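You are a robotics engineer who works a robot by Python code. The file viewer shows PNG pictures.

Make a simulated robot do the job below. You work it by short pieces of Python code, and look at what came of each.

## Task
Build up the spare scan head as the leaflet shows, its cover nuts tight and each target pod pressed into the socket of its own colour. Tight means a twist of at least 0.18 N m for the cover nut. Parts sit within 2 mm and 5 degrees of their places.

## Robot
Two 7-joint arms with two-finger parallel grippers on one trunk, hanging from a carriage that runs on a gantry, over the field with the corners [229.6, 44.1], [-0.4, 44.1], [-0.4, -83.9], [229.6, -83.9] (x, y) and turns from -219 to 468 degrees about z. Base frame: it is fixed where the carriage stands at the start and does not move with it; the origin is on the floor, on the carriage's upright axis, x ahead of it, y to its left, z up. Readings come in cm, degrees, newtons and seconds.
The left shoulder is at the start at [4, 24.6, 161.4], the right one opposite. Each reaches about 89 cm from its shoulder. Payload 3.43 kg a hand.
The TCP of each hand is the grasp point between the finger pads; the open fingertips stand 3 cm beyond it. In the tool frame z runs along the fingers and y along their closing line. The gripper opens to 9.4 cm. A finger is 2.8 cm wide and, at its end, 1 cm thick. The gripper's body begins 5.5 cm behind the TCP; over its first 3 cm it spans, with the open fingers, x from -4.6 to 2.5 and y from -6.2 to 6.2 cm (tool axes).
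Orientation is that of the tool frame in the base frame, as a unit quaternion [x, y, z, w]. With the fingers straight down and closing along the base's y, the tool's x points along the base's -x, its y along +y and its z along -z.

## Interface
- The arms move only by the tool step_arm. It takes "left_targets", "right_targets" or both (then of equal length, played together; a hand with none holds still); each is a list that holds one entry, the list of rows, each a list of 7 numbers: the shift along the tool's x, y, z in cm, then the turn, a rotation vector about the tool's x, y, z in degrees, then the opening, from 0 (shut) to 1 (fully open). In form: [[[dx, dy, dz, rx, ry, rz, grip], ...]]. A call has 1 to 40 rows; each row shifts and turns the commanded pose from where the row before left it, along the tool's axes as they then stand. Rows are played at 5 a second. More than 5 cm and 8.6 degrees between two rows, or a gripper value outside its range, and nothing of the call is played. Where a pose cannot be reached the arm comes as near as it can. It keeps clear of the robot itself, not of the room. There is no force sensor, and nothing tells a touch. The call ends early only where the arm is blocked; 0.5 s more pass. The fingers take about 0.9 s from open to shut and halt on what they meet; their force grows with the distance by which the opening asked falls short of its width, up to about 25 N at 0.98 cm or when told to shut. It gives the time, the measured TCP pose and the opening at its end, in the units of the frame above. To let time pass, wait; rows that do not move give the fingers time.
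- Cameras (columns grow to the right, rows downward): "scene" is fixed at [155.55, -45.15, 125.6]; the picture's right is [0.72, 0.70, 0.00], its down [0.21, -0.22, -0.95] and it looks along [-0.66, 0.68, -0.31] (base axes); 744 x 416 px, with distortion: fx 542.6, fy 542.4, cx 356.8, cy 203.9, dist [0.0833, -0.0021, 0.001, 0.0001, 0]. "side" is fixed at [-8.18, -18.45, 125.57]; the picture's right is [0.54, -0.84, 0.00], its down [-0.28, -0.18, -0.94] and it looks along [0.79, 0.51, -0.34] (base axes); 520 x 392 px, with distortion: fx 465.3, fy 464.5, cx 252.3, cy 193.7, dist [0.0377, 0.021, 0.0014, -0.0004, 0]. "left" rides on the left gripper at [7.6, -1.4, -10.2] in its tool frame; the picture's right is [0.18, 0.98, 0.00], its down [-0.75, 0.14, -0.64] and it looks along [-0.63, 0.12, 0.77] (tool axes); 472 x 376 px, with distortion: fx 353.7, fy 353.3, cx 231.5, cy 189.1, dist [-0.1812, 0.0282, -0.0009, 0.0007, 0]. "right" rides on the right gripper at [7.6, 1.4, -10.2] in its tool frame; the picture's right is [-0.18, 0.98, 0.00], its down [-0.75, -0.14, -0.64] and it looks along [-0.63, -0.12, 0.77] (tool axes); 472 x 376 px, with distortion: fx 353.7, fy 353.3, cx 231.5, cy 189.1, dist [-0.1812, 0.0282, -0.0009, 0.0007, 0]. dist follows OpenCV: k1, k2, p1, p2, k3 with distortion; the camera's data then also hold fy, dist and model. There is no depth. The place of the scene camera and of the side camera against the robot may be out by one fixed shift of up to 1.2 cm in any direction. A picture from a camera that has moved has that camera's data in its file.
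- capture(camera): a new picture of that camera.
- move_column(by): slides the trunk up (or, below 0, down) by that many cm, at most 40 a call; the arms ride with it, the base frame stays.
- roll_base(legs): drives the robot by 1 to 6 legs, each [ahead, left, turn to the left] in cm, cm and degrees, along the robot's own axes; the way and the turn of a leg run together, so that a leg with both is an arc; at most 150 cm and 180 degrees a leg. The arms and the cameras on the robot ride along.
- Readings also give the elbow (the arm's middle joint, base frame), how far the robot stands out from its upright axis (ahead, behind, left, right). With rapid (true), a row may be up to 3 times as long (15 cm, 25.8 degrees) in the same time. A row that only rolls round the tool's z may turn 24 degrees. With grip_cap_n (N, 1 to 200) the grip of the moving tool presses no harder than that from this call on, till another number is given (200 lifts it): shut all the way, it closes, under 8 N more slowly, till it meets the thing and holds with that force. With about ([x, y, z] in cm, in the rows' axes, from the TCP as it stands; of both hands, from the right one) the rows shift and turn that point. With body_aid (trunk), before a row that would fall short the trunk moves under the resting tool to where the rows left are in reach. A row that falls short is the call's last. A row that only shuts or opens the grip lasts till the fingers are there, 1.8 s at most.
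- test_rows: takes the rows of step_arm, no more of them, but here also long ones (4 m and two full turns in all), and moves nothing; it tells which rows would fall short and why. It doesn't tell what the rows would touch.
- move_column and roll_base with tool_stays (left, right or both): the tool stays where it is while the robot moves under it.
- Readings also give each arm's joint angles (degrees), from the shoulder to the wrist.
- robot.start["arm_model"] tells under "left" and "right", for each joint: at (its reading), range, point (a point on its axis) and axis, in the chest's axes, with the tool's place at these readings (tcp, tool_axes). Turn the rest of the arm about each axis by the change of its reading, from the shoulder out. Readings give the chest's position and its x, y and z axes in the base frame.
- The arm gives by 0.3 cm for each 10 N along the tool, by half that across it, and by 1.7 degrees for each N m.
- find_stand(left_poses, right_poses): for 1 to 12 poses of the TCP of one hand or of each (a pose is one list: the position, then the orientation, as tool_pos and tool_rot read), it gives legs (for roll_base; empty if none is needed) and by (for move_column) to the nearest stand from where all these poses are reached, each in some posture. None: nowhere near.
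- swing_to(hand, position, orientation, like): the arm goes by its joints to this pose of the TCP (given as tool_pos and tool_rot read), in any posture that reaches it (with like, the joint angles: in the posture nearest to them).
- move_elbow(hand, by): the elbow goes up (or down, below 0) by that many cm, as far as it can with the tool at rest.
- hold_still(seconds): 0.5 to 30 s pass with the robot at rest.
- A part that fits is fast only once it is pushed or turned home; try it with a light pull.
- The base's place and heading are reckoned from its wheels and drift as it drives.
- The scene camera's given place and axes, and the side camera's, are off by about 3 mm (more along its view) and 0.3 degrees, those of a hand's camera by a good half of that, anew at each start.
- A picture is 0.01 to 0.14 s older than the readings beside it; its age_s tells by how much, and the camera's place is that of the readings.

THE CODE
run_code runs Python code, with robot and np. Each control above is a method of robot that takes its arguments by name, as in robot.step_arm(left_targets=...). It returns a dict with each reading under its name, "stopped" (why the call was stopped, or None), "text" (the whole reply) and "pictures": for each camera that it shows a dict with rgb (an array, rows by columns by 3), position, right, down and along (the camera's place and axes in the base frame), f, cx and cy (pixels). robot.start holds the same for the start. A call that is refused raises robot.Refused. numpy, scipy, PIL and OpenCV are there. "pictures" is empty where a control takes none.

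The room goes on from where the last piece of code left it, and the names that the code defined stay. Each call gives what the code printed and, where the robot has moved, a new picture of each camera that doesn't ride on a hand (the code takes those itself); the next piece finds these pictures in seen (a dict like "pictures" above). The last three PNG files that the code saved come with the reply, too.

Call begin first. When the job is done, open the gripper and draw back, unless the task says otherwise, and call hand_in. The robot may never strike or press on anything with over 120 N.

Request:
begin()

```text
The code runs in /workdir/runs/start0.
clock: 0.0
left_tool_pos: [27.08, 28.39, 114.1]
left_tool_rot: [0.001, 1.0, 0.0, 0.0]
left_gripper_width: 9.4
left_joint angles: [-27.1, -2.9, 6.9, 127.4, 3.2, -100.2, -10.6]
left_elbow: [-8.69, 23.39, 129.75]
right_tool_pos: [49.79, -5.18, 118.36]
right_tool_rot: [0.0, 1.0, 0.0, 0.0]
right_gripper_width: 9.43
right_joint angles: [18.5, -6.3, -24.6, 86.5, 7.6, -106.0, 17.9]
right_elbow: [17.25, -19.91, 130.37]
trunk travel left (down, up): [-76.7, 1.4]
robot x, y, heading: [-0.06, 0.05, 0.0]
stands out: [54.6, 15.2, 34.6, 30.9]
chest position: [0.04, 0.05, 161.44]
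chest axes: [[1.0, 0.0, 0.0], [0.0, 1.0, 0.0], [0.0, 0.0, 1.0]]
at 0 s; pictures: scene, side
```

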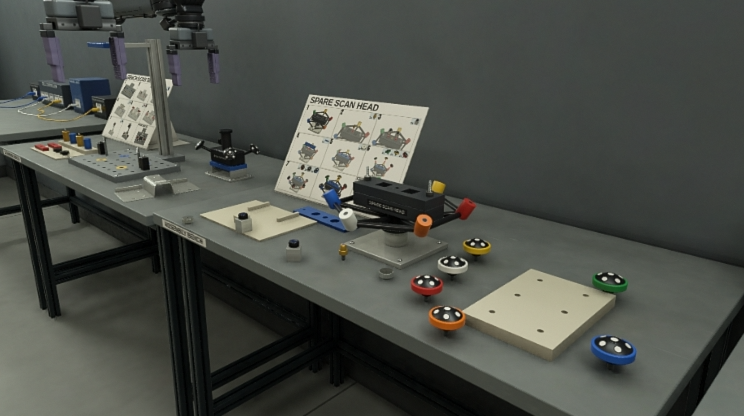

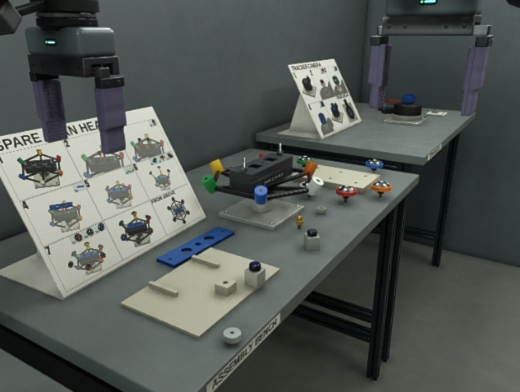

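```python
import numpy as np, cv2
from PIL import Image
print(robot.start.keys())
print(robot.start['arm_model'])
print(robot.start['text'] if 'text' in robot.start else '')
P=robot.start['pictures']
for k,v in P.items():
    print(k,{a:b for a,b in v.items() if a!='rgb'})
def save(rgb,name,s=2,box=None):
    im=Image.fromarray(rgb)
    if box: im=im.crop(box)
    im=im.resize((int(im.width*s),int(im.height*s)),Image.BICUBIC)
    im.save(name)
save(P['scene']['rgb'],'a.png',3,(170,80,660,390))
l=robot.capture(camera='left'); r=robot.capture(camera='right')
print(l.keys()); print({a:b for a,b in l['pictures']['left'].items() if a!='rgb'})
save(l['pictures']['left']['rgb'],'l.png',2)
save(r['pictures']['right']['rgb'],'r.png',2)
```

```text
dict_keys(['stopped', 'text', 'clock', 'left_tool_pos', 'left_tool_rot', 'left_gripper_width', 'left_joint angles', 'left_elbow', 'right_tool_pos', 'right_tool_rot', 'right_gripper_width', 'right_joint angles', 'right_elbow', 'trunk travel left (down, up)', 'robot x, y, heading', 'stands out', 'chest position', 'chest axes', 'pictures', 'arm_model'])
{'left': {'at': [-27.12, -2.91, 6.89, 127.42, 3.21, -100.18, -10.61], 'range': [[-66.0, 170.0], [-23.0, 147.0], [-147.0, 147.0], [2.0, 144.0], [-84.0, 84.0], [-115.0, 115.0], [-172.0, 172.0]], 'point': [[4.0, 17.32, 0.0], [4.0, 24.62, 0.0], [-0.63, 24.1, -9.03], [-8.67, 23.28, -31.55], [19.51, 26.94, -29.63], [27.07, 28.36, -28.25], [27.07, 28.36, -33.75]], 'axis': [[0.0, -1.0, 0.0], [0.8901, 0.0, -0.4558], [0.4552, 0.0507, 0.8889], [0.1298, -0.9915, -0.0099], [-0.1738, -0.0326, 0.9842], [0.1842, -0.9829, 0.0], [-0.0001, 0.0, 1.0]], 'slides': [False, False, False, False, False, False, False], 'tcp': [27.07, 28.36, -47.25], 'tool_axes': [[-1.0, -0.0001, -0.0001], [-0.0001, 1.0, 0.0], [0.0001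, 0.0, -1.0]]}, 'right': {'at': [18.46, -6.33, -24.58, 86.49, 7.63, -105.98, 17.91], 'range': [[-66.0, 170.0], [-23.0, 147.0], [-147.0, 147.0], [2.0, 144.0], [-84.0, 84.0], [-115.0, 115.0], [-172.0, 172.0]], 'point': [[4.0, -17.32, 0.0], [4.0, -24.62, 0.0], [7.2, -23.5, -9.58], [17.31, -19.59, -30.9], [42.64, -7.46, -26.18], [49.79, -5.14, -24.03], [49.79, -5.14, -29.53]], 'axis': [[0.0, -1.0, 0.0], [-0.9485, 0.0, -0.3166], [0.3147, 0.1103, -0.9428], [0.4262, -0.9039, 0.0366], [0.2621, 0.0847, -0.9613], [0.3076, -0.9515, 0.0], [0.0001, 0.0, -1.0]], 'slides': [False, False, False, False, False, False, False], 'tcp': [49.79, -5.14, -43.03], 'tool_axes': [[-1.0, 0.0, -0.0001], [0.0, 1.0, 0.0], [0.0001, 0.0, -1.0]]}}
clock: 0.0
left_tool_pos: [27.08, 28.39, 114.1]
left_tool_rot: [0.001, 1.0, 0.0, 0.0]
left_gripper_width: 9.4
left_joint angles: [-27.1, -2.9, 6.9, 127.4, 3.2, -100.2, -10.6]
left_elbow: [-8.69, 23.39, 129.75]
right_tool_pos: [49.79, -5.18, 118.36]
right_tool_rot: [0.0, 1.0, 0.0, 0.0]
right_gripper_width: 9.43
right_joint angles: [18.5, -6.3, -24.6, 86.5, 7.6, -106.0, 17.9]
right_elbow: [17.25, -19.91, 130.37]
trunk travel left (down, up): [-76.7, 1.4]
robot x, y, heading: [-0.06, 0.05, 0.0]
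stands out: [54.6, 15.2, 34.6, 30.9]
chest position: [0.04, 0.05, 161.44]
chest axes: [[1.0, 0.0, 0.0], [0.0, 1.0, 0.0], [0.0, 0.0, 1.0]]
scene {'position': array([155.55, -45.15, 125.6 ]), 'right': array([0.7158, 0.6983, 0.    ]), 'down': array([ 0.215 , -0.2204, -0.9514]), 'along': array([-0.6644,  0.681 , -0.3079]), 'f': 542.6, 'cx': 356.8, 'cy': 203.9, 'fy': 542.4, 'dist': array([ 0.0833, -0.0021,  0.001 ,  0.0001,  0.    ]), 'model': 'radial', 'age_s': 0.027}
right {'position': array([ 42.24,  -3.69, 128.58]), 'right': array([1.845e-01, 9.828e-01, 3.000e-04]), 'down': array([ 0.7536, -0.1415,  0.6419]), 'along': array([ 0.6309, -0.1182, -0.7668]), 'f': 353.7, 'cx': 231.5, 'cy': 189.1, 'fy': 353.3, 'dist': array([-0.1812,  0.0282, -0.0009,  0.0007,  0.    ]), 'model': 'radial', 'age_s': 0.02}
left {'position': array([ 19.54,  26.97, 124.48]), 'right': array([-0.1847,  0.9828,  0.0014]), 'down': array([0.7543, 0.1408, 0.6413]), 'along': array([ 0.63  ,  0.1195, -0.7673]), 'f': 353.7, 'cx': 231.5, 'cy': 189.1, 'fy': 353.3, 'dist': array([-0.1812,  0.0282, -0.0009,  0.0007,  0.    ]), 'model': 'radial', 'age_s': 0.039}
side {'position': array([ -8.18, -18.45, 125.57]), 'right': array([ 0.5401, -0.8416,  0.    ]), 'down': array([-0.2821, -0.181 , -0.9422]), 'along': array([ 0.793 ,  0.5088, -0.3351]), 'f': 465.3, 'cx': 252.3, 'cy': 193.7, 'fy': 464.5, 'dist': array([ 0.0377,  0.021 ,  0.0014, -0.0004,  0.    ]), 'model': 'radial', 'age_s': 0.037}
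dict_keys(['stopped', 'text', 'taken', 'pictures'])
{'position': array([ 19.54,  26.97, 124.48]), 'right': array([-0.1847,  0.9828,  0.0014]), 'down': array([0.7543, 0.1408, 0.6413]), 'along': array([ 0.63  ,  0.1195, -0.7673]), 'f': 353.7, 'cx': 231.5, 'cy': 189.1, 'fy': 353.3, 'dist': array([-0.1812,  0.0282, -0.0009,  0.0007,  0.    ]), 'model': 'radial', 'age_s': 0.039}
at 0 s; pictures: a.png, l.png, r.png
```

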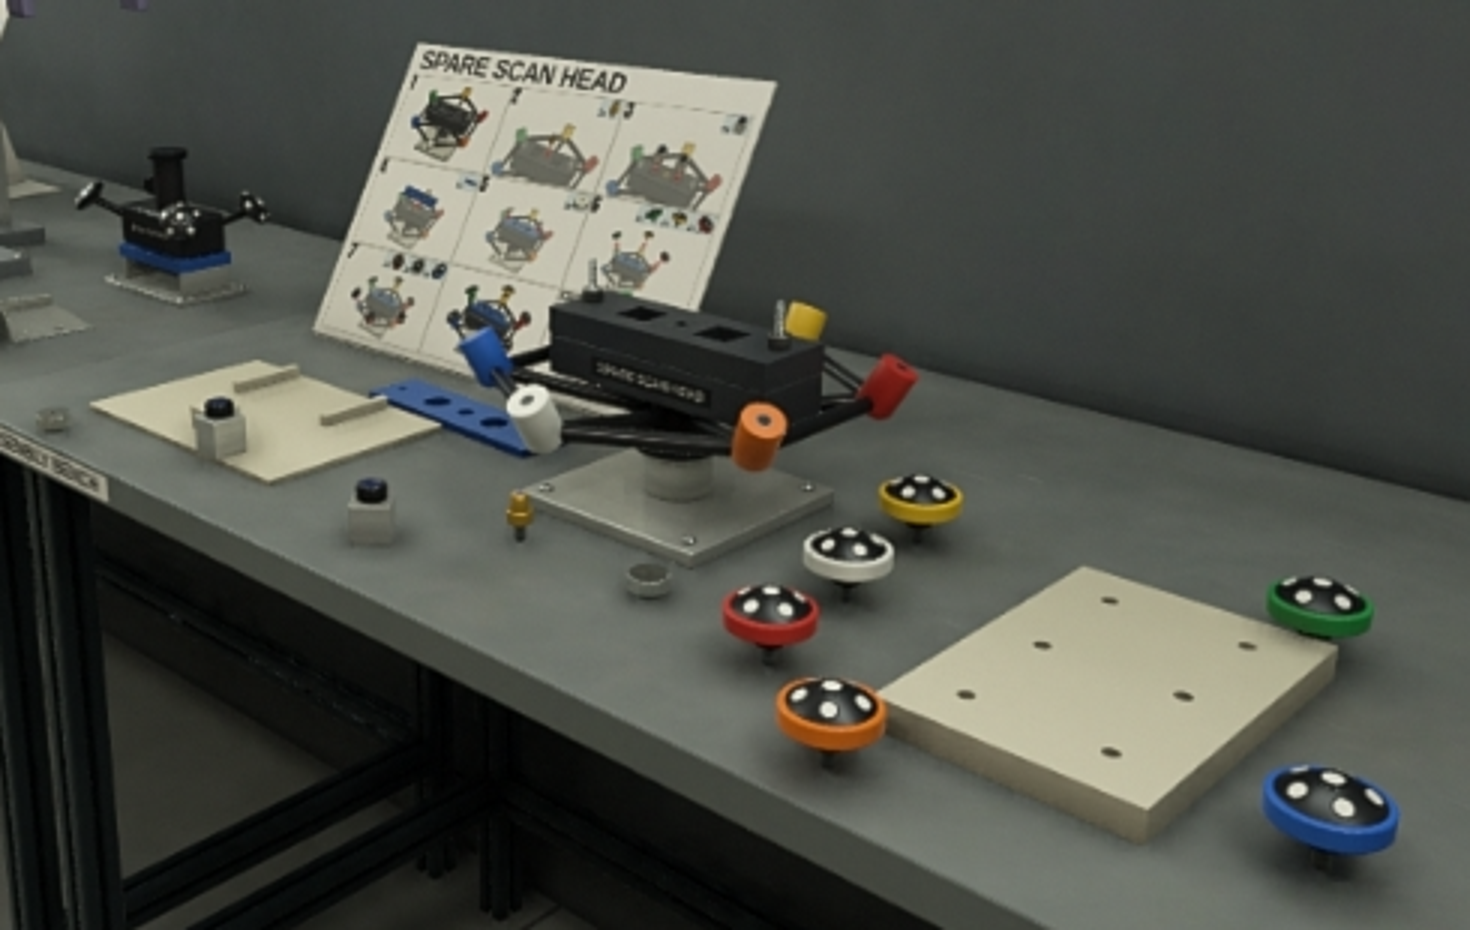

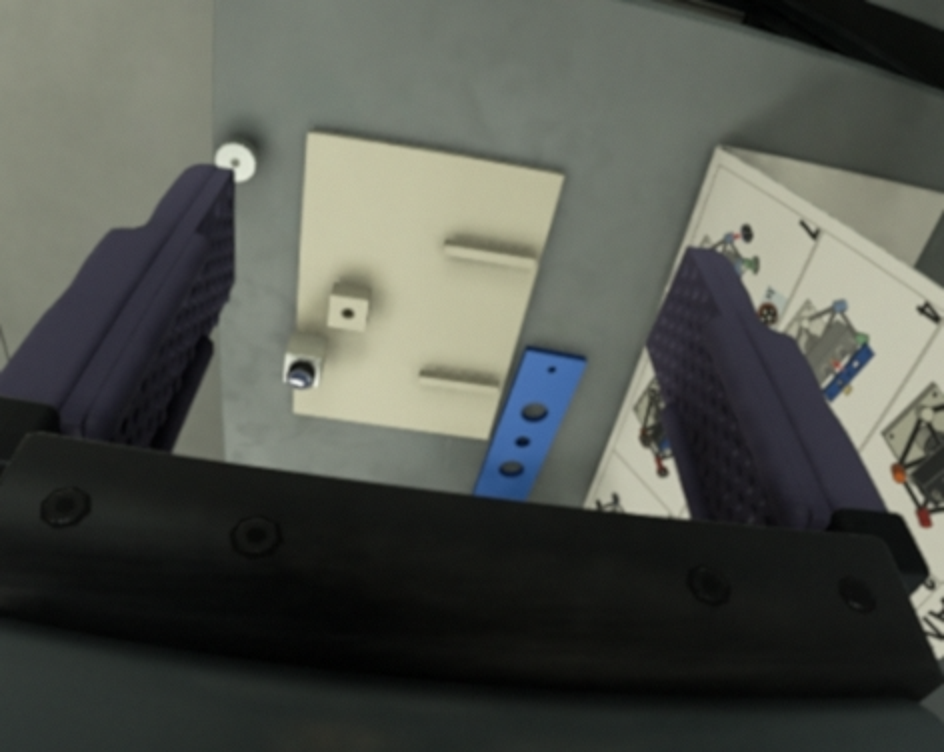

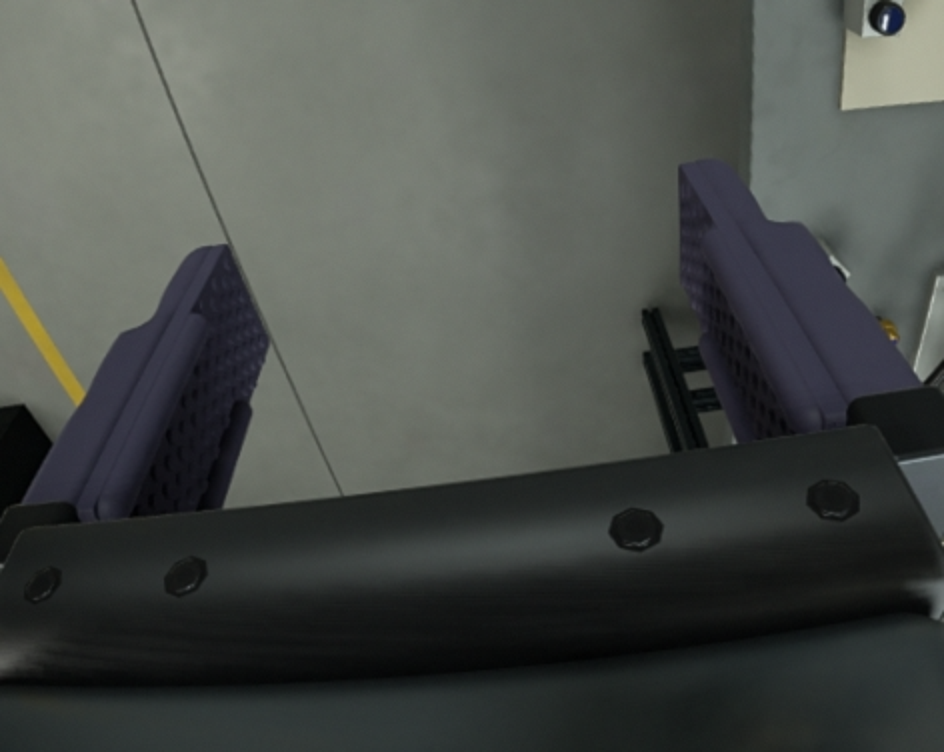

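```python
from scipy.spatial.transform import Rotation as Rot
from scipy.optimize import least_squares
def Kof(p): return np.array([[p['f'],0,p['cx']],[0,p['fy'],p['cy']],[0,0,1.]])
def Rof(p):
    M=np.array([p['right'],p['down'],p['along']],float)
    u,s,vt=np.linalg.svd(M); return u@vt
def proj(p,X):
    X=np.atleast_2d(np.array(X,float))
    Xc=(X-p['position'])@Rof(p).T
    x=Xc[:,0]/Xc[:,2]; y=Xc[:,1]/Xc[:,2]
    k1,k2,p1,p2,k3=p['dist']; r2=x*x+y*y
    f=1+k1*r2+k2*r2*r2+k3*r2**3
    xd=x*f+2*p1*x*y+p2*(r2+2*x*x); yd=y*f+p1*(r2+2*y*y)+2*p2*x*y
    return np.stack([p['f']*xd+p['cx'],p['fy']*yd+p['cy']],1)
def ray(p,uv):
    uv=np.array(uv,float).reshape(-1,1,2)
    n=cv2.undistortPointsIter(uv,Kof(p),np.array(p['dist'],float),None,None,(3,50,1e-9)).reshape(-1,2)
    d=np.c_[n,np.ones(len(n))]@Rof(p)
    d/=np.linalg.norm(d,axis=1)[:,None]
    return d[0] if len(d)==1 else d
def onz(p,uv,z):
    d=np.atleast_2d(ray(p,uv)); t=(z-p['position'][2])/d[:,2]
    X=p['position']+t[:,None]*d
    return X[0] if len(X)==1 else X
def tri(obs):
    A=np.zeros((3,3));b=np.zeros(3)
    for p,uv in obs:
        d=ray(p,uv); M=np.eye(3)-np.outer(d,d); A+=M; b+=M@p['position']
    X=np.linalg.solve(A,b)
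    return X,[np.round(proj(p,X)[0]-np.array(uv),1).tolist() for p,uv in obs]
np.set_printoptions(precision=2,suppress=True,linewidth=150)
sc,sd=P['scene'],P['side']
for n,a,b in [('cam1',(293,243),(311,232)),('cam2',(243,215),(255,266)),('gold',(343,245),(299.5,217)),('nutA',(386,272),(321,210)),('nutB',(187,219),(232,333)),('blue sock',(331,198),(261,194)),('white sock',(347,218),(316,183)),('red pod',(427,284),(346,190)),('orange pod',(447,317),(381,185)),('leaf TL',(309,94),(-10,139)),('leaf TR',(429,107),(152,107)),('leaf BL',(275,190),(62,299))]:
    print(n,*tri([(sc,a),(sd,b)]))
save(sd['rgb'],'a.png',3,(0,90,420,392))
```

```text
cam1 [74.61 19.59 84.39] [[1.2, -2.1], [1.1, 2.0]]
cam2 [54.71 21.15 85.06] [[0.7, -1.1], [0.8, 1.5]]
gold [82.11 26.3  83.93] [[0.6, -1.2], [0.5, 1.0]]
nutA [93.87 26.16 81.81] [[0.6, -1.2], [0.5, 0.9]]
nutB [39.73 15.54 82.03] [[1.5, -1.9], [2.0, 3.4]]
blue sock [73.32 31.4  91.07] [[0.8, -2.0], [0.8, 2.0]]
white sock [85.69 24.07 91.43] [[1.1, -2.4], [0.9, 2.0]]
red pod [105.12  24.07  84.14] [[1.1, -2.3], [0.7, 1.5]]
orange pod [114.03  17.38  84.18] [[1.6, -3.1], [0.9, 1.7]]
leaf TL [ 33.33  60.26 107.51] [[0.1, -1.0], [0.5, 1.6]]
leaf TR [ 74.4   63.42 107.3 ] [[0.1, -0.8], [0.2, 0.8]]
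leaf BL [33.04 46.67 81.2 ] [[0.5, -1.0], [0.7, 1.8]]
at 0 s; pictures: a.png
```

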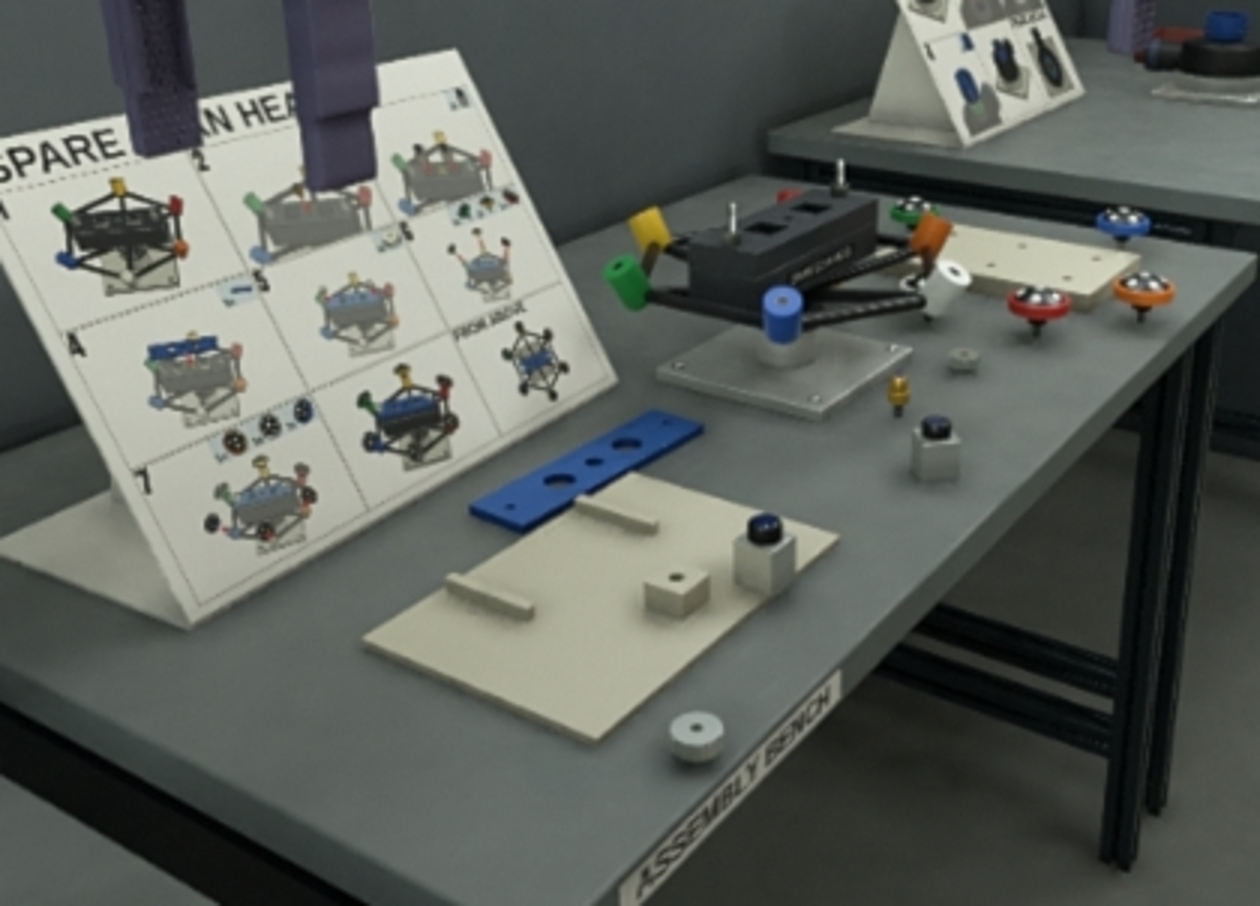

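```python
S={}
def upd(r):
    for k,v in r.items():
        if k not in('pictures','text'): S[k]=v
    if r.get('stopped'): print('STOPPED:',r['stopped'])
    return r
upd(robot.start)
def pose(h): return np.array(S[h+'_tool_pos'],float), Rot.from_quat(S[h+'_tool_rot'])
def show():
    for h in('left','right'):
        p,R=pose(h); print(h,p,'z',R.as_matrix()[:,2],'y',R.as_matrix()[:,1],'w',S[h+'_gripper_width'],'q',S[h+'_joint angles'],'elb',S[h+'_elbow'])
    print('base',S['robot x, y, heading'],'chest',S['chest position'],'t',S['clock'])
r=upd(robot.roll_base(legs=[[55,-15,0],[0,0,90]]))
print(r['text']); show()
def cap(h):
    return robot.capture(camera=h)['pictures'][h]
pr=cap('right'); save(pr['rgb'][::-1,::-1],'r.png',2)
```

```text
clock: 6.9
left_tool_pos: [26.66, 11.92, 114.13]
left_tool_rot: [-0.699, 0.715, -0.001, 0.0]
left_gripper_width: 9.4
left_joint angles: [-27.1, -3.0, 6.9, 127.4, 3.2, -100.1, -10.7]
left_elbow: [31.43, -23.95, 129.9]
right_tool_pos: [60.82, 33.82, 118.28]
right_tool_rot: [-0.699, 0.715, -0.002, 0.0]
right_gripper_width: 9.43
right_joint angles: [18.5, -6.3, -24.6, 86.5, 7.6, -106.0, 17.9]
right_elbow: [74.65, 0.97, 130.49]
trunk travel left (down, up): [-76.7, 1.4]
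robot x, y, heading: [54.45, -15.36, 88.6]
stands out: [54.7, 15.2, 34.6, 30.9]
chest position: [54.45, -15.8, 161.4]
chest axes: [[0.0227, 0.9997, 0.0], [-0.9997, 0.0227, 0.0001], [0.0001, 0.0, 1.0]]
left [ 26.66  11.92 114.13] z [ 0. -0. -1.] y [-1.    0.02 -0.  ] w 9.4 q [-27.1, -3.0, 6.9, 127.4, 3.2, -100.1, -10.7] elb [31.43, -23.95, 129.9]
right [ 60.82  33.82 118.28] z [ 0. -0. -1.] y [-1.    0.02 -0.  ] w 9.43 q [18.5, -6.3, -24.6, 86.5, 7.6, -106.0, 17.9] elb [74.65, 0.97, 130.49]
base [54.45, -15.36, 88.6] chest [54.45, -15.8, 161.4] t 6.9
at 7 s; pictures: scene, side, r.png
```

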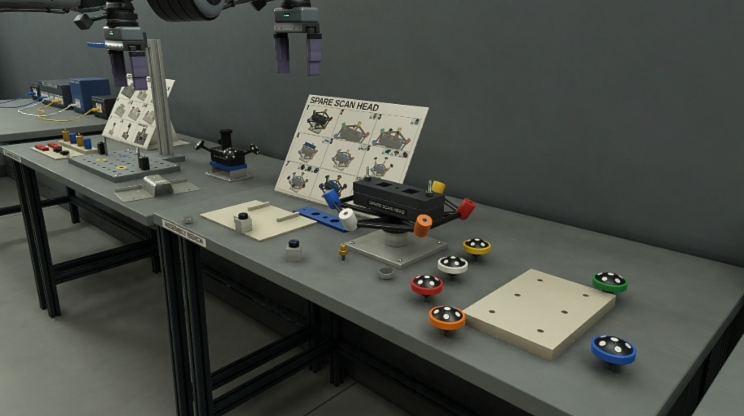

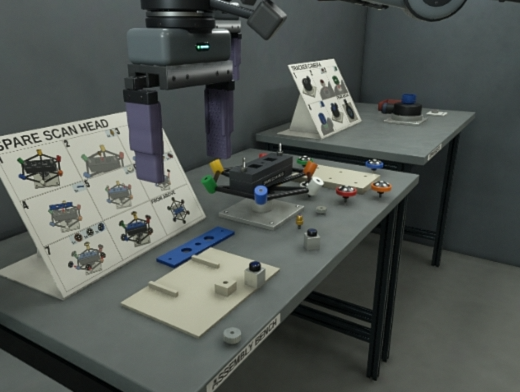

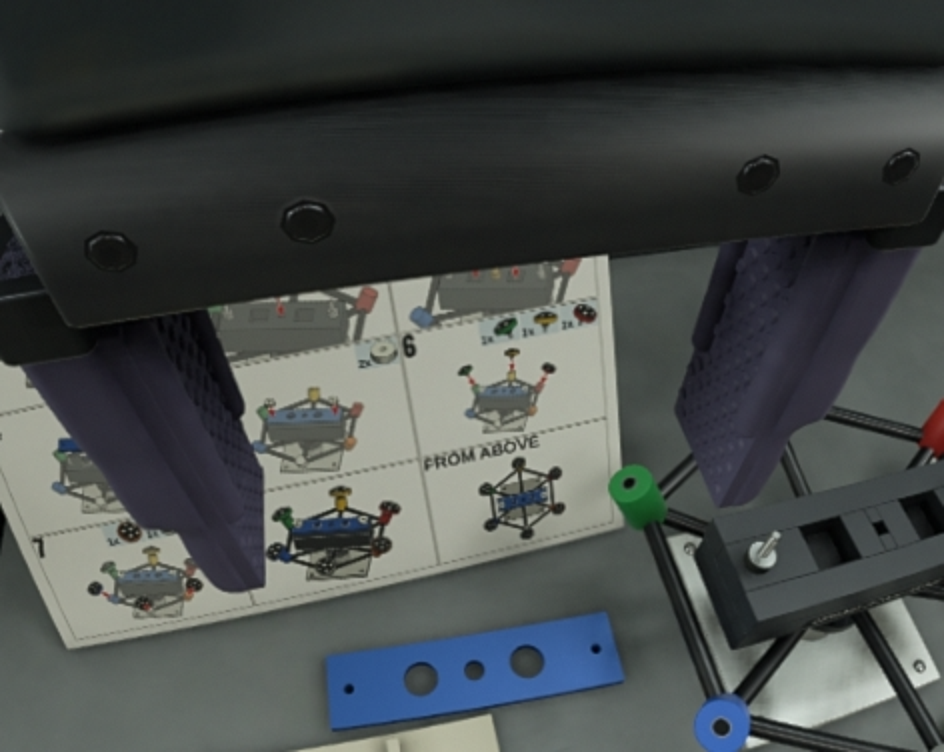

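```python
CMD={}; GR={'left':1.0,'right':1.0}
def sync(h=None):
    for k in ([h] if h else ['left','right']): CMD[k]=pose(k)
sync()
def mkrows(p0,R0,way,g,lin=3.0,ang=8.0):
    rows=[]
    for w in way:
        p1,R1=np.array(w[0],float),w[1]
        l=w[2] if len(w)>2 else lin
        rv=(R0.inv()*R1).as_rotvec()
        a=np.degrees(np.linalg.norm(rv))
        n=max(1,int(np.ceil(max(np.linalg.norm(p1-p0)/l,a/ang)-1e-6)))
        pp,RR=p0,R0
        for i in range(1,n+1):
            p=p0+(p1-p0)*i/n; R=R0*Rot.from_rotvec(rv*i/n)
            rows.append([*RR.inv().apply(p-pp),*np.degrees((RR.inv()*R).as_rotvec()),g]); pp,RR=p,R
        p0,R0=p1,R1
    return [[float(x) for x in r] for r in rows],p0,R0
def path(h,way,g=None,lin=3.0,ang=8.0,quiet=False,**kw):
    if g is None: g=GR[h]
    GR[h]=g
    rows,p1,R1=mkrows(*CMD[h],way,g,lin,ang)
    for i in range(0,len(rows),40):
        r=upd(robot.step_arm(**{h+'_targets':[rows[i:i+40]]},**kw))
        if r['stopped']:
            print(r['text']); sync(h); return False
    CMD[h]=(p1,R1)
    p,R=pose(h)
    if not quiet: print(h,'at',p,'err',p-p1,'rot',np.degrees((R*R1.inv()).as_rotvec()),'w',S[h+'_gripper_width'])
    return True
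def goto(h,p,R=None,**kw):
    if R is None: R=CMD[h][1]
    return path(h,[(p,R)],**kw)
def test(h,way,g=None):
    rows,_,_=mkrows(*CMD[h],way,GR[h] if g is None else g,50,60)
    r=robot.test_rows(**{h+'_targets':[rows]}); print(r['text']); return r
R0=Rot.from_quat([0,1,0,0])
def ori(yaw=90,pitch=0,roll=0):
    # yaw: direction the camera looks / hand faces; pitch: fingers tilt toward that direction; roll: about the facing direction
    return Rot.from_euler('z',yaw,degrees=True)*Rot.from_euler('y',-pitch,degrees=True)*Rot.from_euler('x',roll,degrees=True)*R0
CAMT={'left':np.array([7.6,-1.4,-10.2]),'right':np.array([7.6,1.4,-10.2])}
def lookpose(h,target,dist,yaw,pitch,off=25):
    R=ori(yaw,pitch)
    d=np.array([-np.sin(np.radians(off)),0,np.cos(np.radians(off))])
    s=-1 if h=='right' else 1
    d=Rot.from_euler('z',-s*10.6,degrees=True).apply(d)
    cam=np.array(target,float)-dist*R.apply(d)
    return cam-R.apply(CAMT[h]),R
def leaf(u,v): # u 0..1 left-right, v 0..1 bottom-top
    BL=np.array([33.5,46.7,81.]); return BL+u*np.array([41.1,3.1,0])+v*np.array([-1,13.6,26.3])
for u,v in [(0.5,0.75),(0.83,0.75),(.17,.75),(.5,.45)]:
    p,R=lookpose('right',leaf(u,v),25,100,40); print(p,R.as_matrix()[:,2])
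p,R=lookpose('right',leaf(.55,.62),34,100,38); print(p)
test('right',[(p,R)])
```

```text
[ 54.53  48.37 108.48] [-0.11  0.63 -0.77]
[ 68.09  49.39 108.48] [-0.11  0.63 -0.77]
[ 40.96  47.35 108.48] [-0.11  0.63 -0.77]
[ 54.83  44.29 100.59] [-0.11  0.63 -0.77]
[ 57.36  39.06 109.53]
every row is in reach
at 7 s; pictures: scene, side
```

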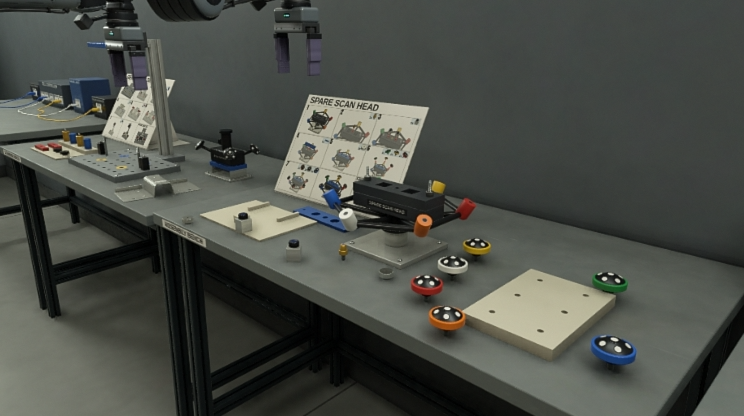

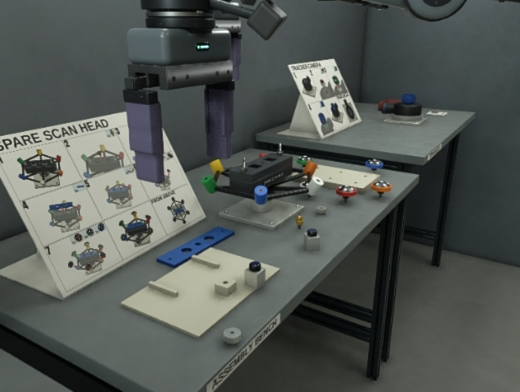

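```python
goto('right',p,R)
pr=cap('right'); save(pr['rgb'][::-1,::-1],'r.png',2.5)
ims=[]
for u,v in [(0.5,0.75),(0.83,0.75)]:
    p,R=lookpose('right',leaf(u,v),23,104,42); goto('right',p,R)
    pr=cap('right'); ims.append(pr); save(pr['rgb'][::-1,::-1],f'r{len(ims)}.png',3.5,(80,120,400,376))
```

```text
right at [ 57.34  39.17 109.49] err [-0.02  0.11 -0.04] rot [0.28 0.   0.03] w 9.43
right at [ 54.89  50.04 107.39] err [-0.11  0.    0.06] rot [0.43 0.19 0.15] w 9.43
right at [ 68.66  51.16 107.55] err [0.1  0.1  0.22] rot [0.43 0.19 0.15] w 9.43
at 11 s; pictures: scene, side, r.png, r1.png, r2.png
```

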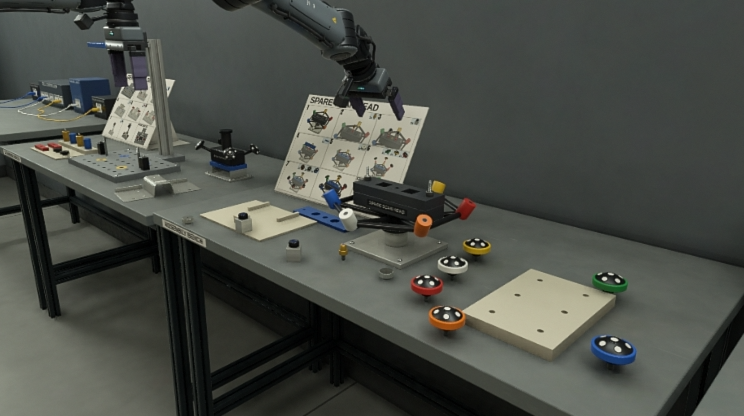

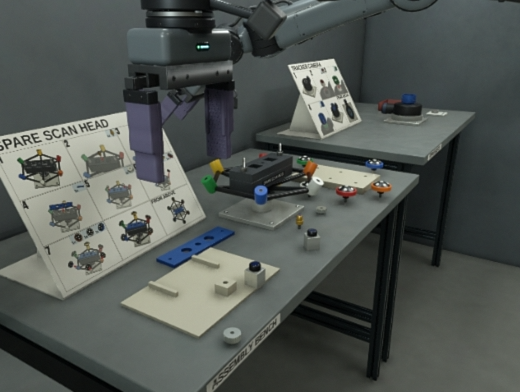

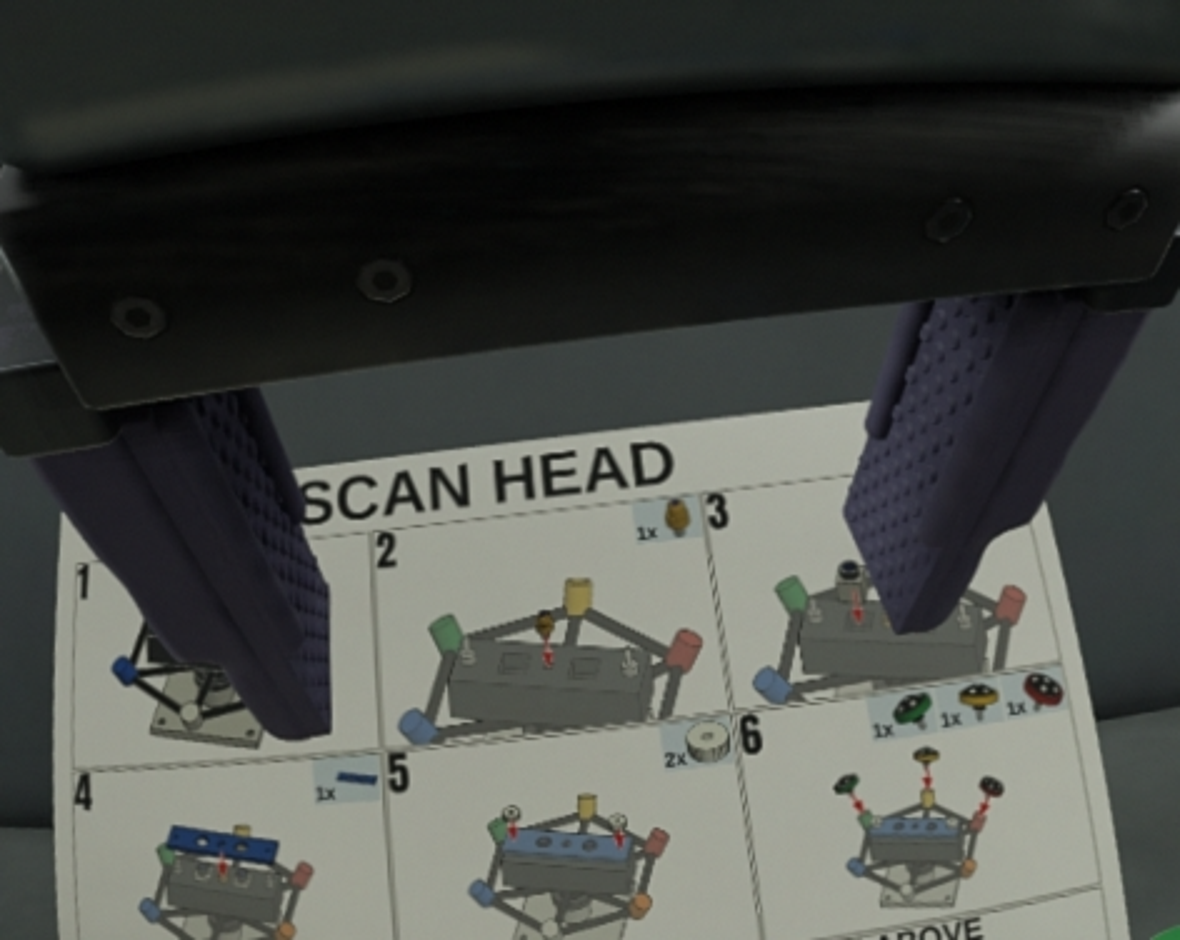

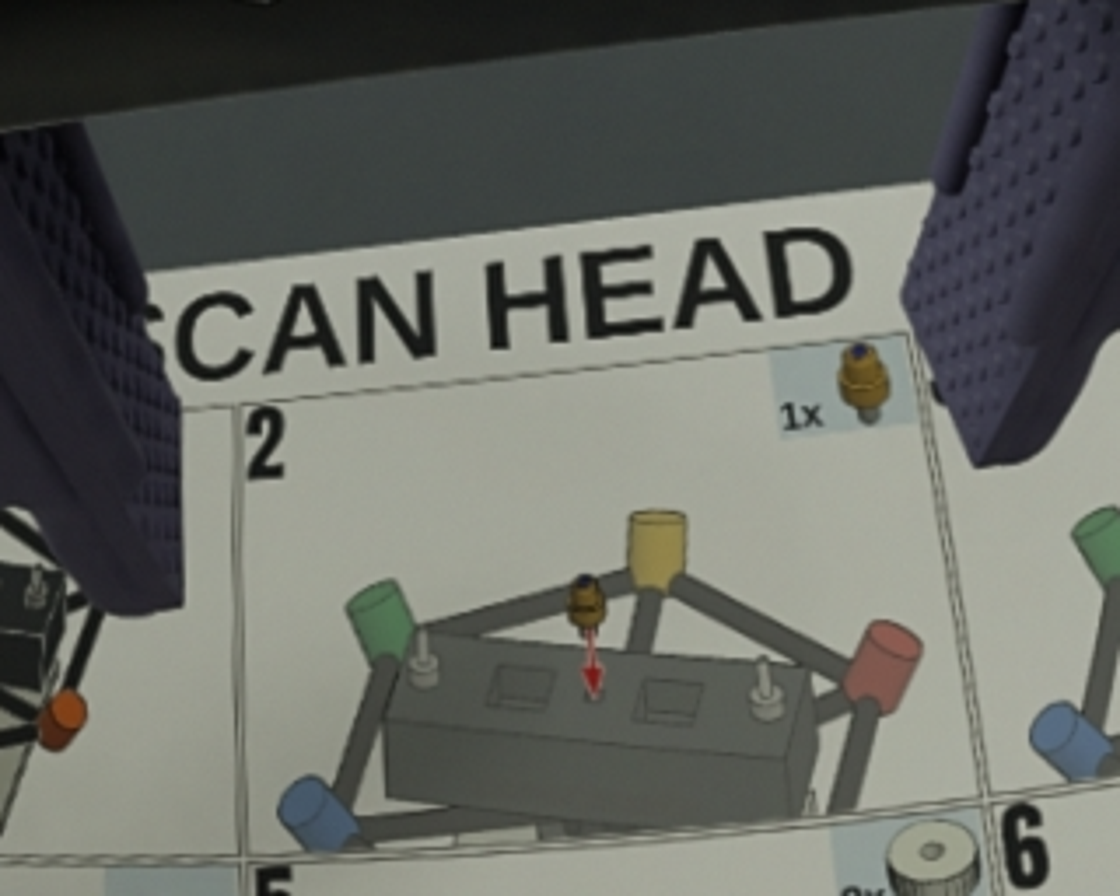

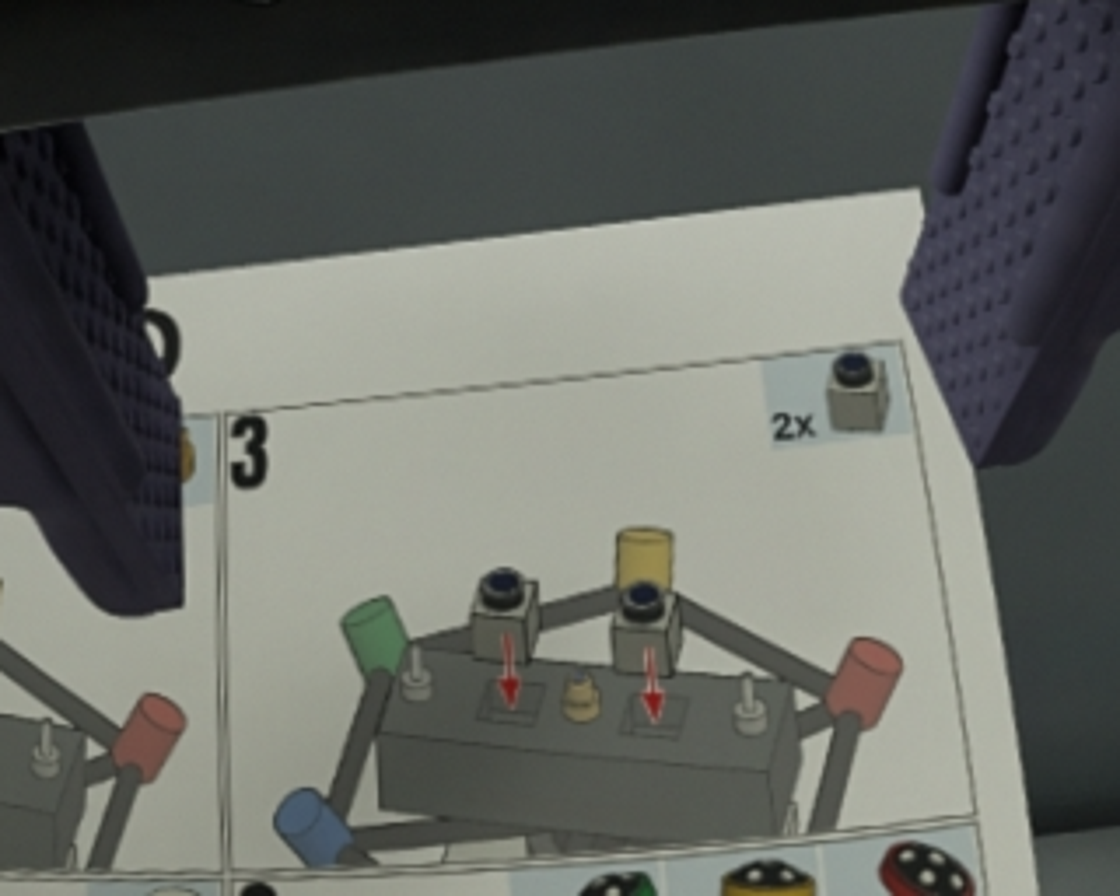

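```python
for i,(u,v) in enumerate([(0.83,0.46),(0.5,0.46),(0.17,0.46)]):
    p,R=lookpose('right',leaf(u,v),24,104,32); goto('right',p,R)
    pr=cap('right'); ims.append(pr); save(pr['rgb'][::-1,::-1],f'r{i}.png',3.5,(80,140,400,376))
```

```text
right at [ 68.79  47.5  101.72] err [ 0.12 -0.03  0.08] rot [ 0.17 -0.   -0.07] w 9.43
right at [ 55.06  46.39 101.83] err [-0.05 -0.11  0.19] rot [ 0.17 -0.   -0.07] w 9.43
right at [ 50.39  45.94 101.83] err [8.85 0.46 0.19] rot [ 0.17 -0.   -0.07] w 9.43
at 15 s; pictures: scene, side, r0.png, r1.png, r2.png
```

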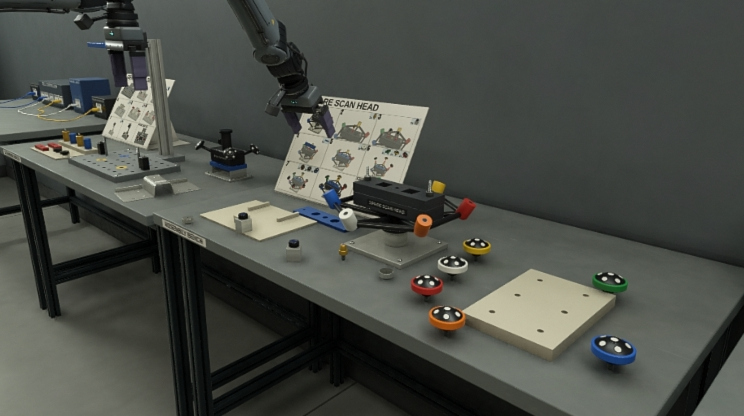

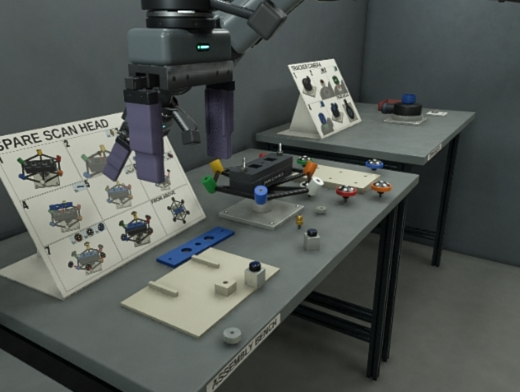

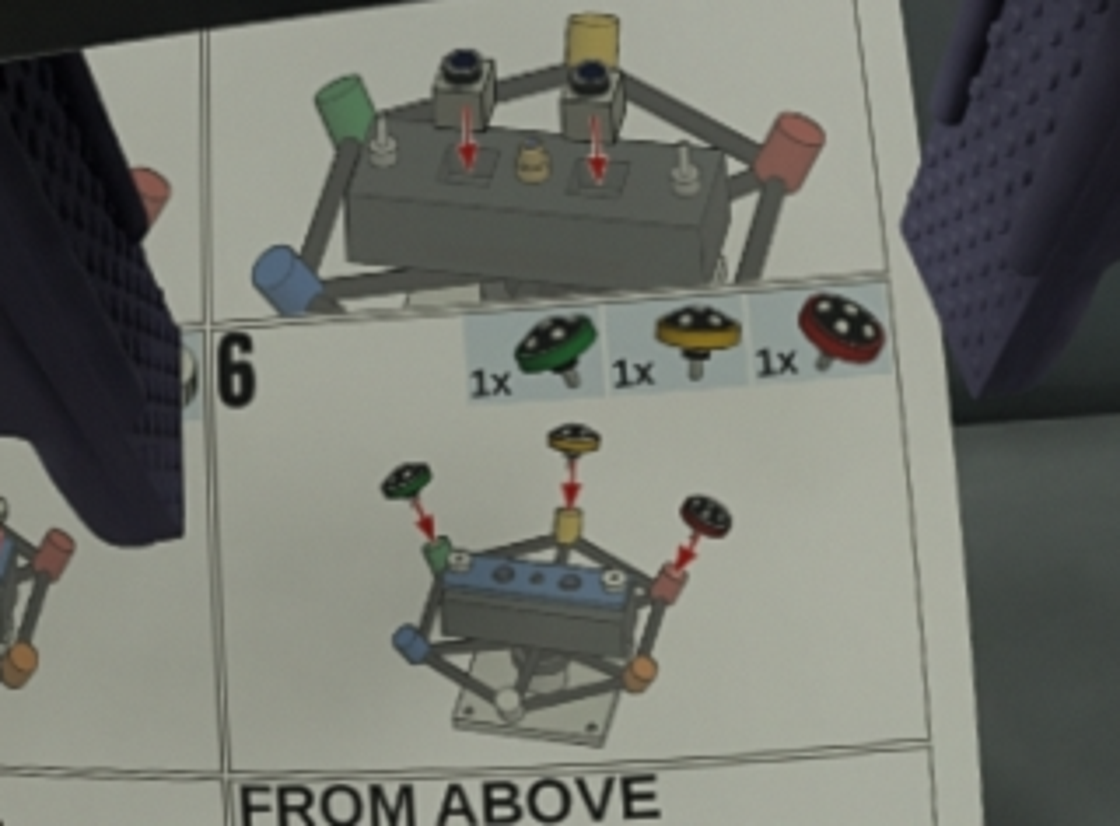

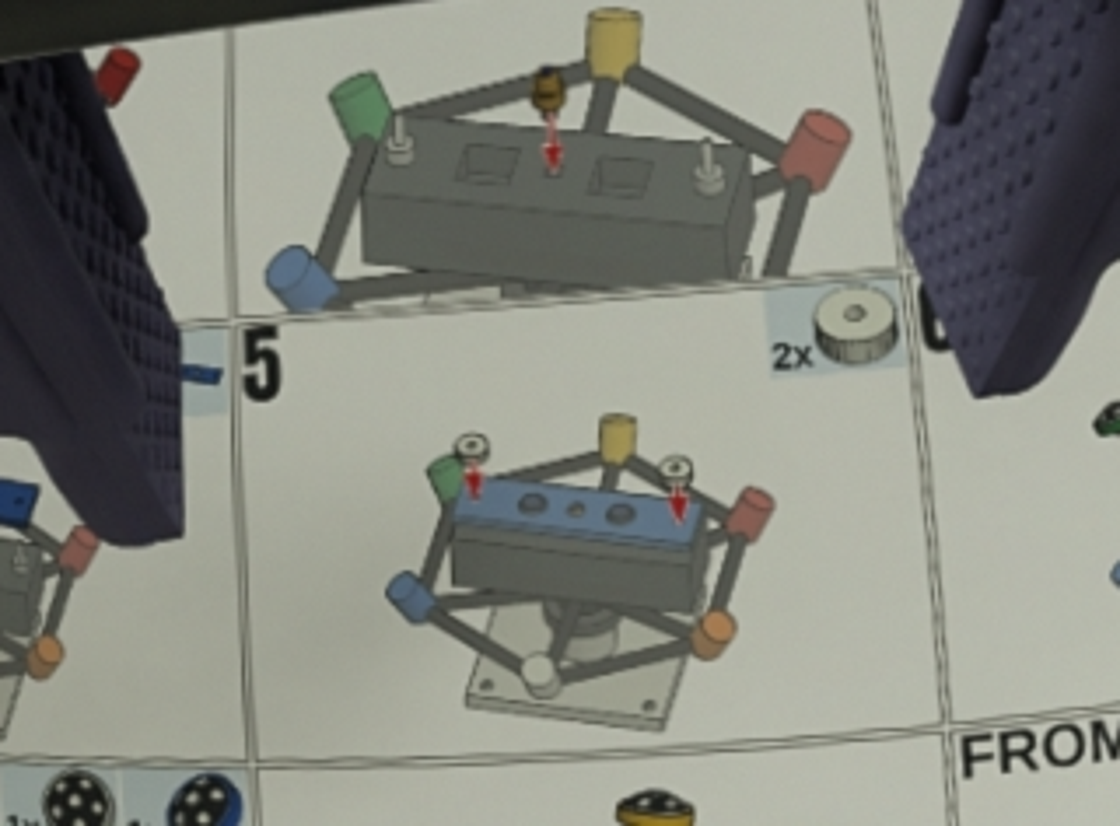

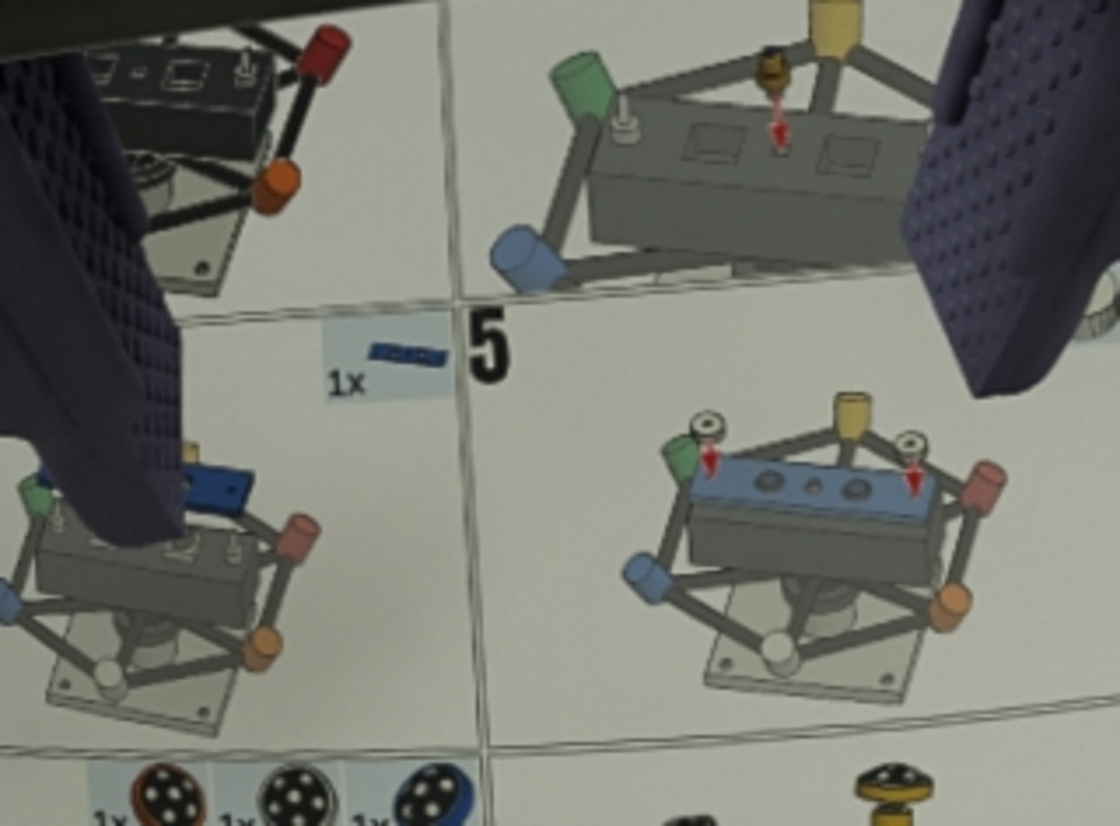

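```python
show()
sync('right')
p,R=lookpose('right',leaf(.17,.46),24,104,32); test('right',[(p,R)])
LAST={}
def path(h,way,g=None,lin=3.0,ang=8.0,quiet=False,**kw):
    if g is None: g=GR[h]
    GR[h]=g
    rows,p1,R1=mkrows(*CMD[h],way,g,lin,ang)
    for i in range(0,len(rows),40):
        r=upd(robot.step_arm(**{h+'_targets':[rows[i:i+40]]},**kw)); LAST['r']=r
        extra=[l for l in r['text'].split('\n') if not any(l.startswith(k) for k in ('clock','left_','right_','trunk travel','robot x','stands out','chest'))]
        if extra: print('MSG:',extra)
        if r['stopped'] or any('short' in e for e in extra):
            sync(h); print('ended at',pose(h)[0]); return False
    CMD[h]=(p1,R1)
    p,R=pose(h)
    if not quiet: print(h,'at',p,'err',p-p1,'rot',np.degrees((R*R1.inv()).as_rotvec()),'w',S[h+'_gripper_width'])
    if np.linalg.norm(p-p1)>1.5: print('FAR OFF'); sync(h); return False
    return True
p,R=lookpose('right',leaf(.5,.16),28,104,22); print(p)
goto('right',p,R)
pr=cap('right'); ims.append(pr); save(pr['rgb'][::-1,::-1],'r0.png',3,(0,140,472,376))
```

```text
left [ 26.71  11.93 114.12] z [ 0.  0. -1.] y [-1.    0.02 -0.  ] w 9.4 q [-27.1, -2.9, 6.9, 127.4, 3.2, -100.2, -10.6] elb [31.02, -23.9, 129.31]
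right [ 50.39  45.94 101.83] z [-0.13  0.52 -0.85] y [-0.97 -0.24 -0.  ] w 9.43 q [41.5, -19.4, -35.1, 13.3, 3.6, -28.0, 23.2] elb [66.94, 10.74, 139.35]
base [54.45, -15.36, 88.5] chest [54.47, -15.8, 161.4] t 14.6
right hand would fall short: row 1 (row 1: the arm is stretched; short by 8.6 cm and 0.0 degrees; the last pose is in reach with the trunk moved by -20.0 cm; with body_aid the robot looks for a place from which the rows are in reach)
[55.42 41.09 97.77]
MSG: ["right joints allow a turn about the tool's z of: [20.0, -310.0]"]
right at [55.28 41.05 97.65] err [-0.14 -0.04 -0.12] rot [0.17 0.11 0.01] w 9.43
at 16 s; pictures: scene, side, r0.png
```

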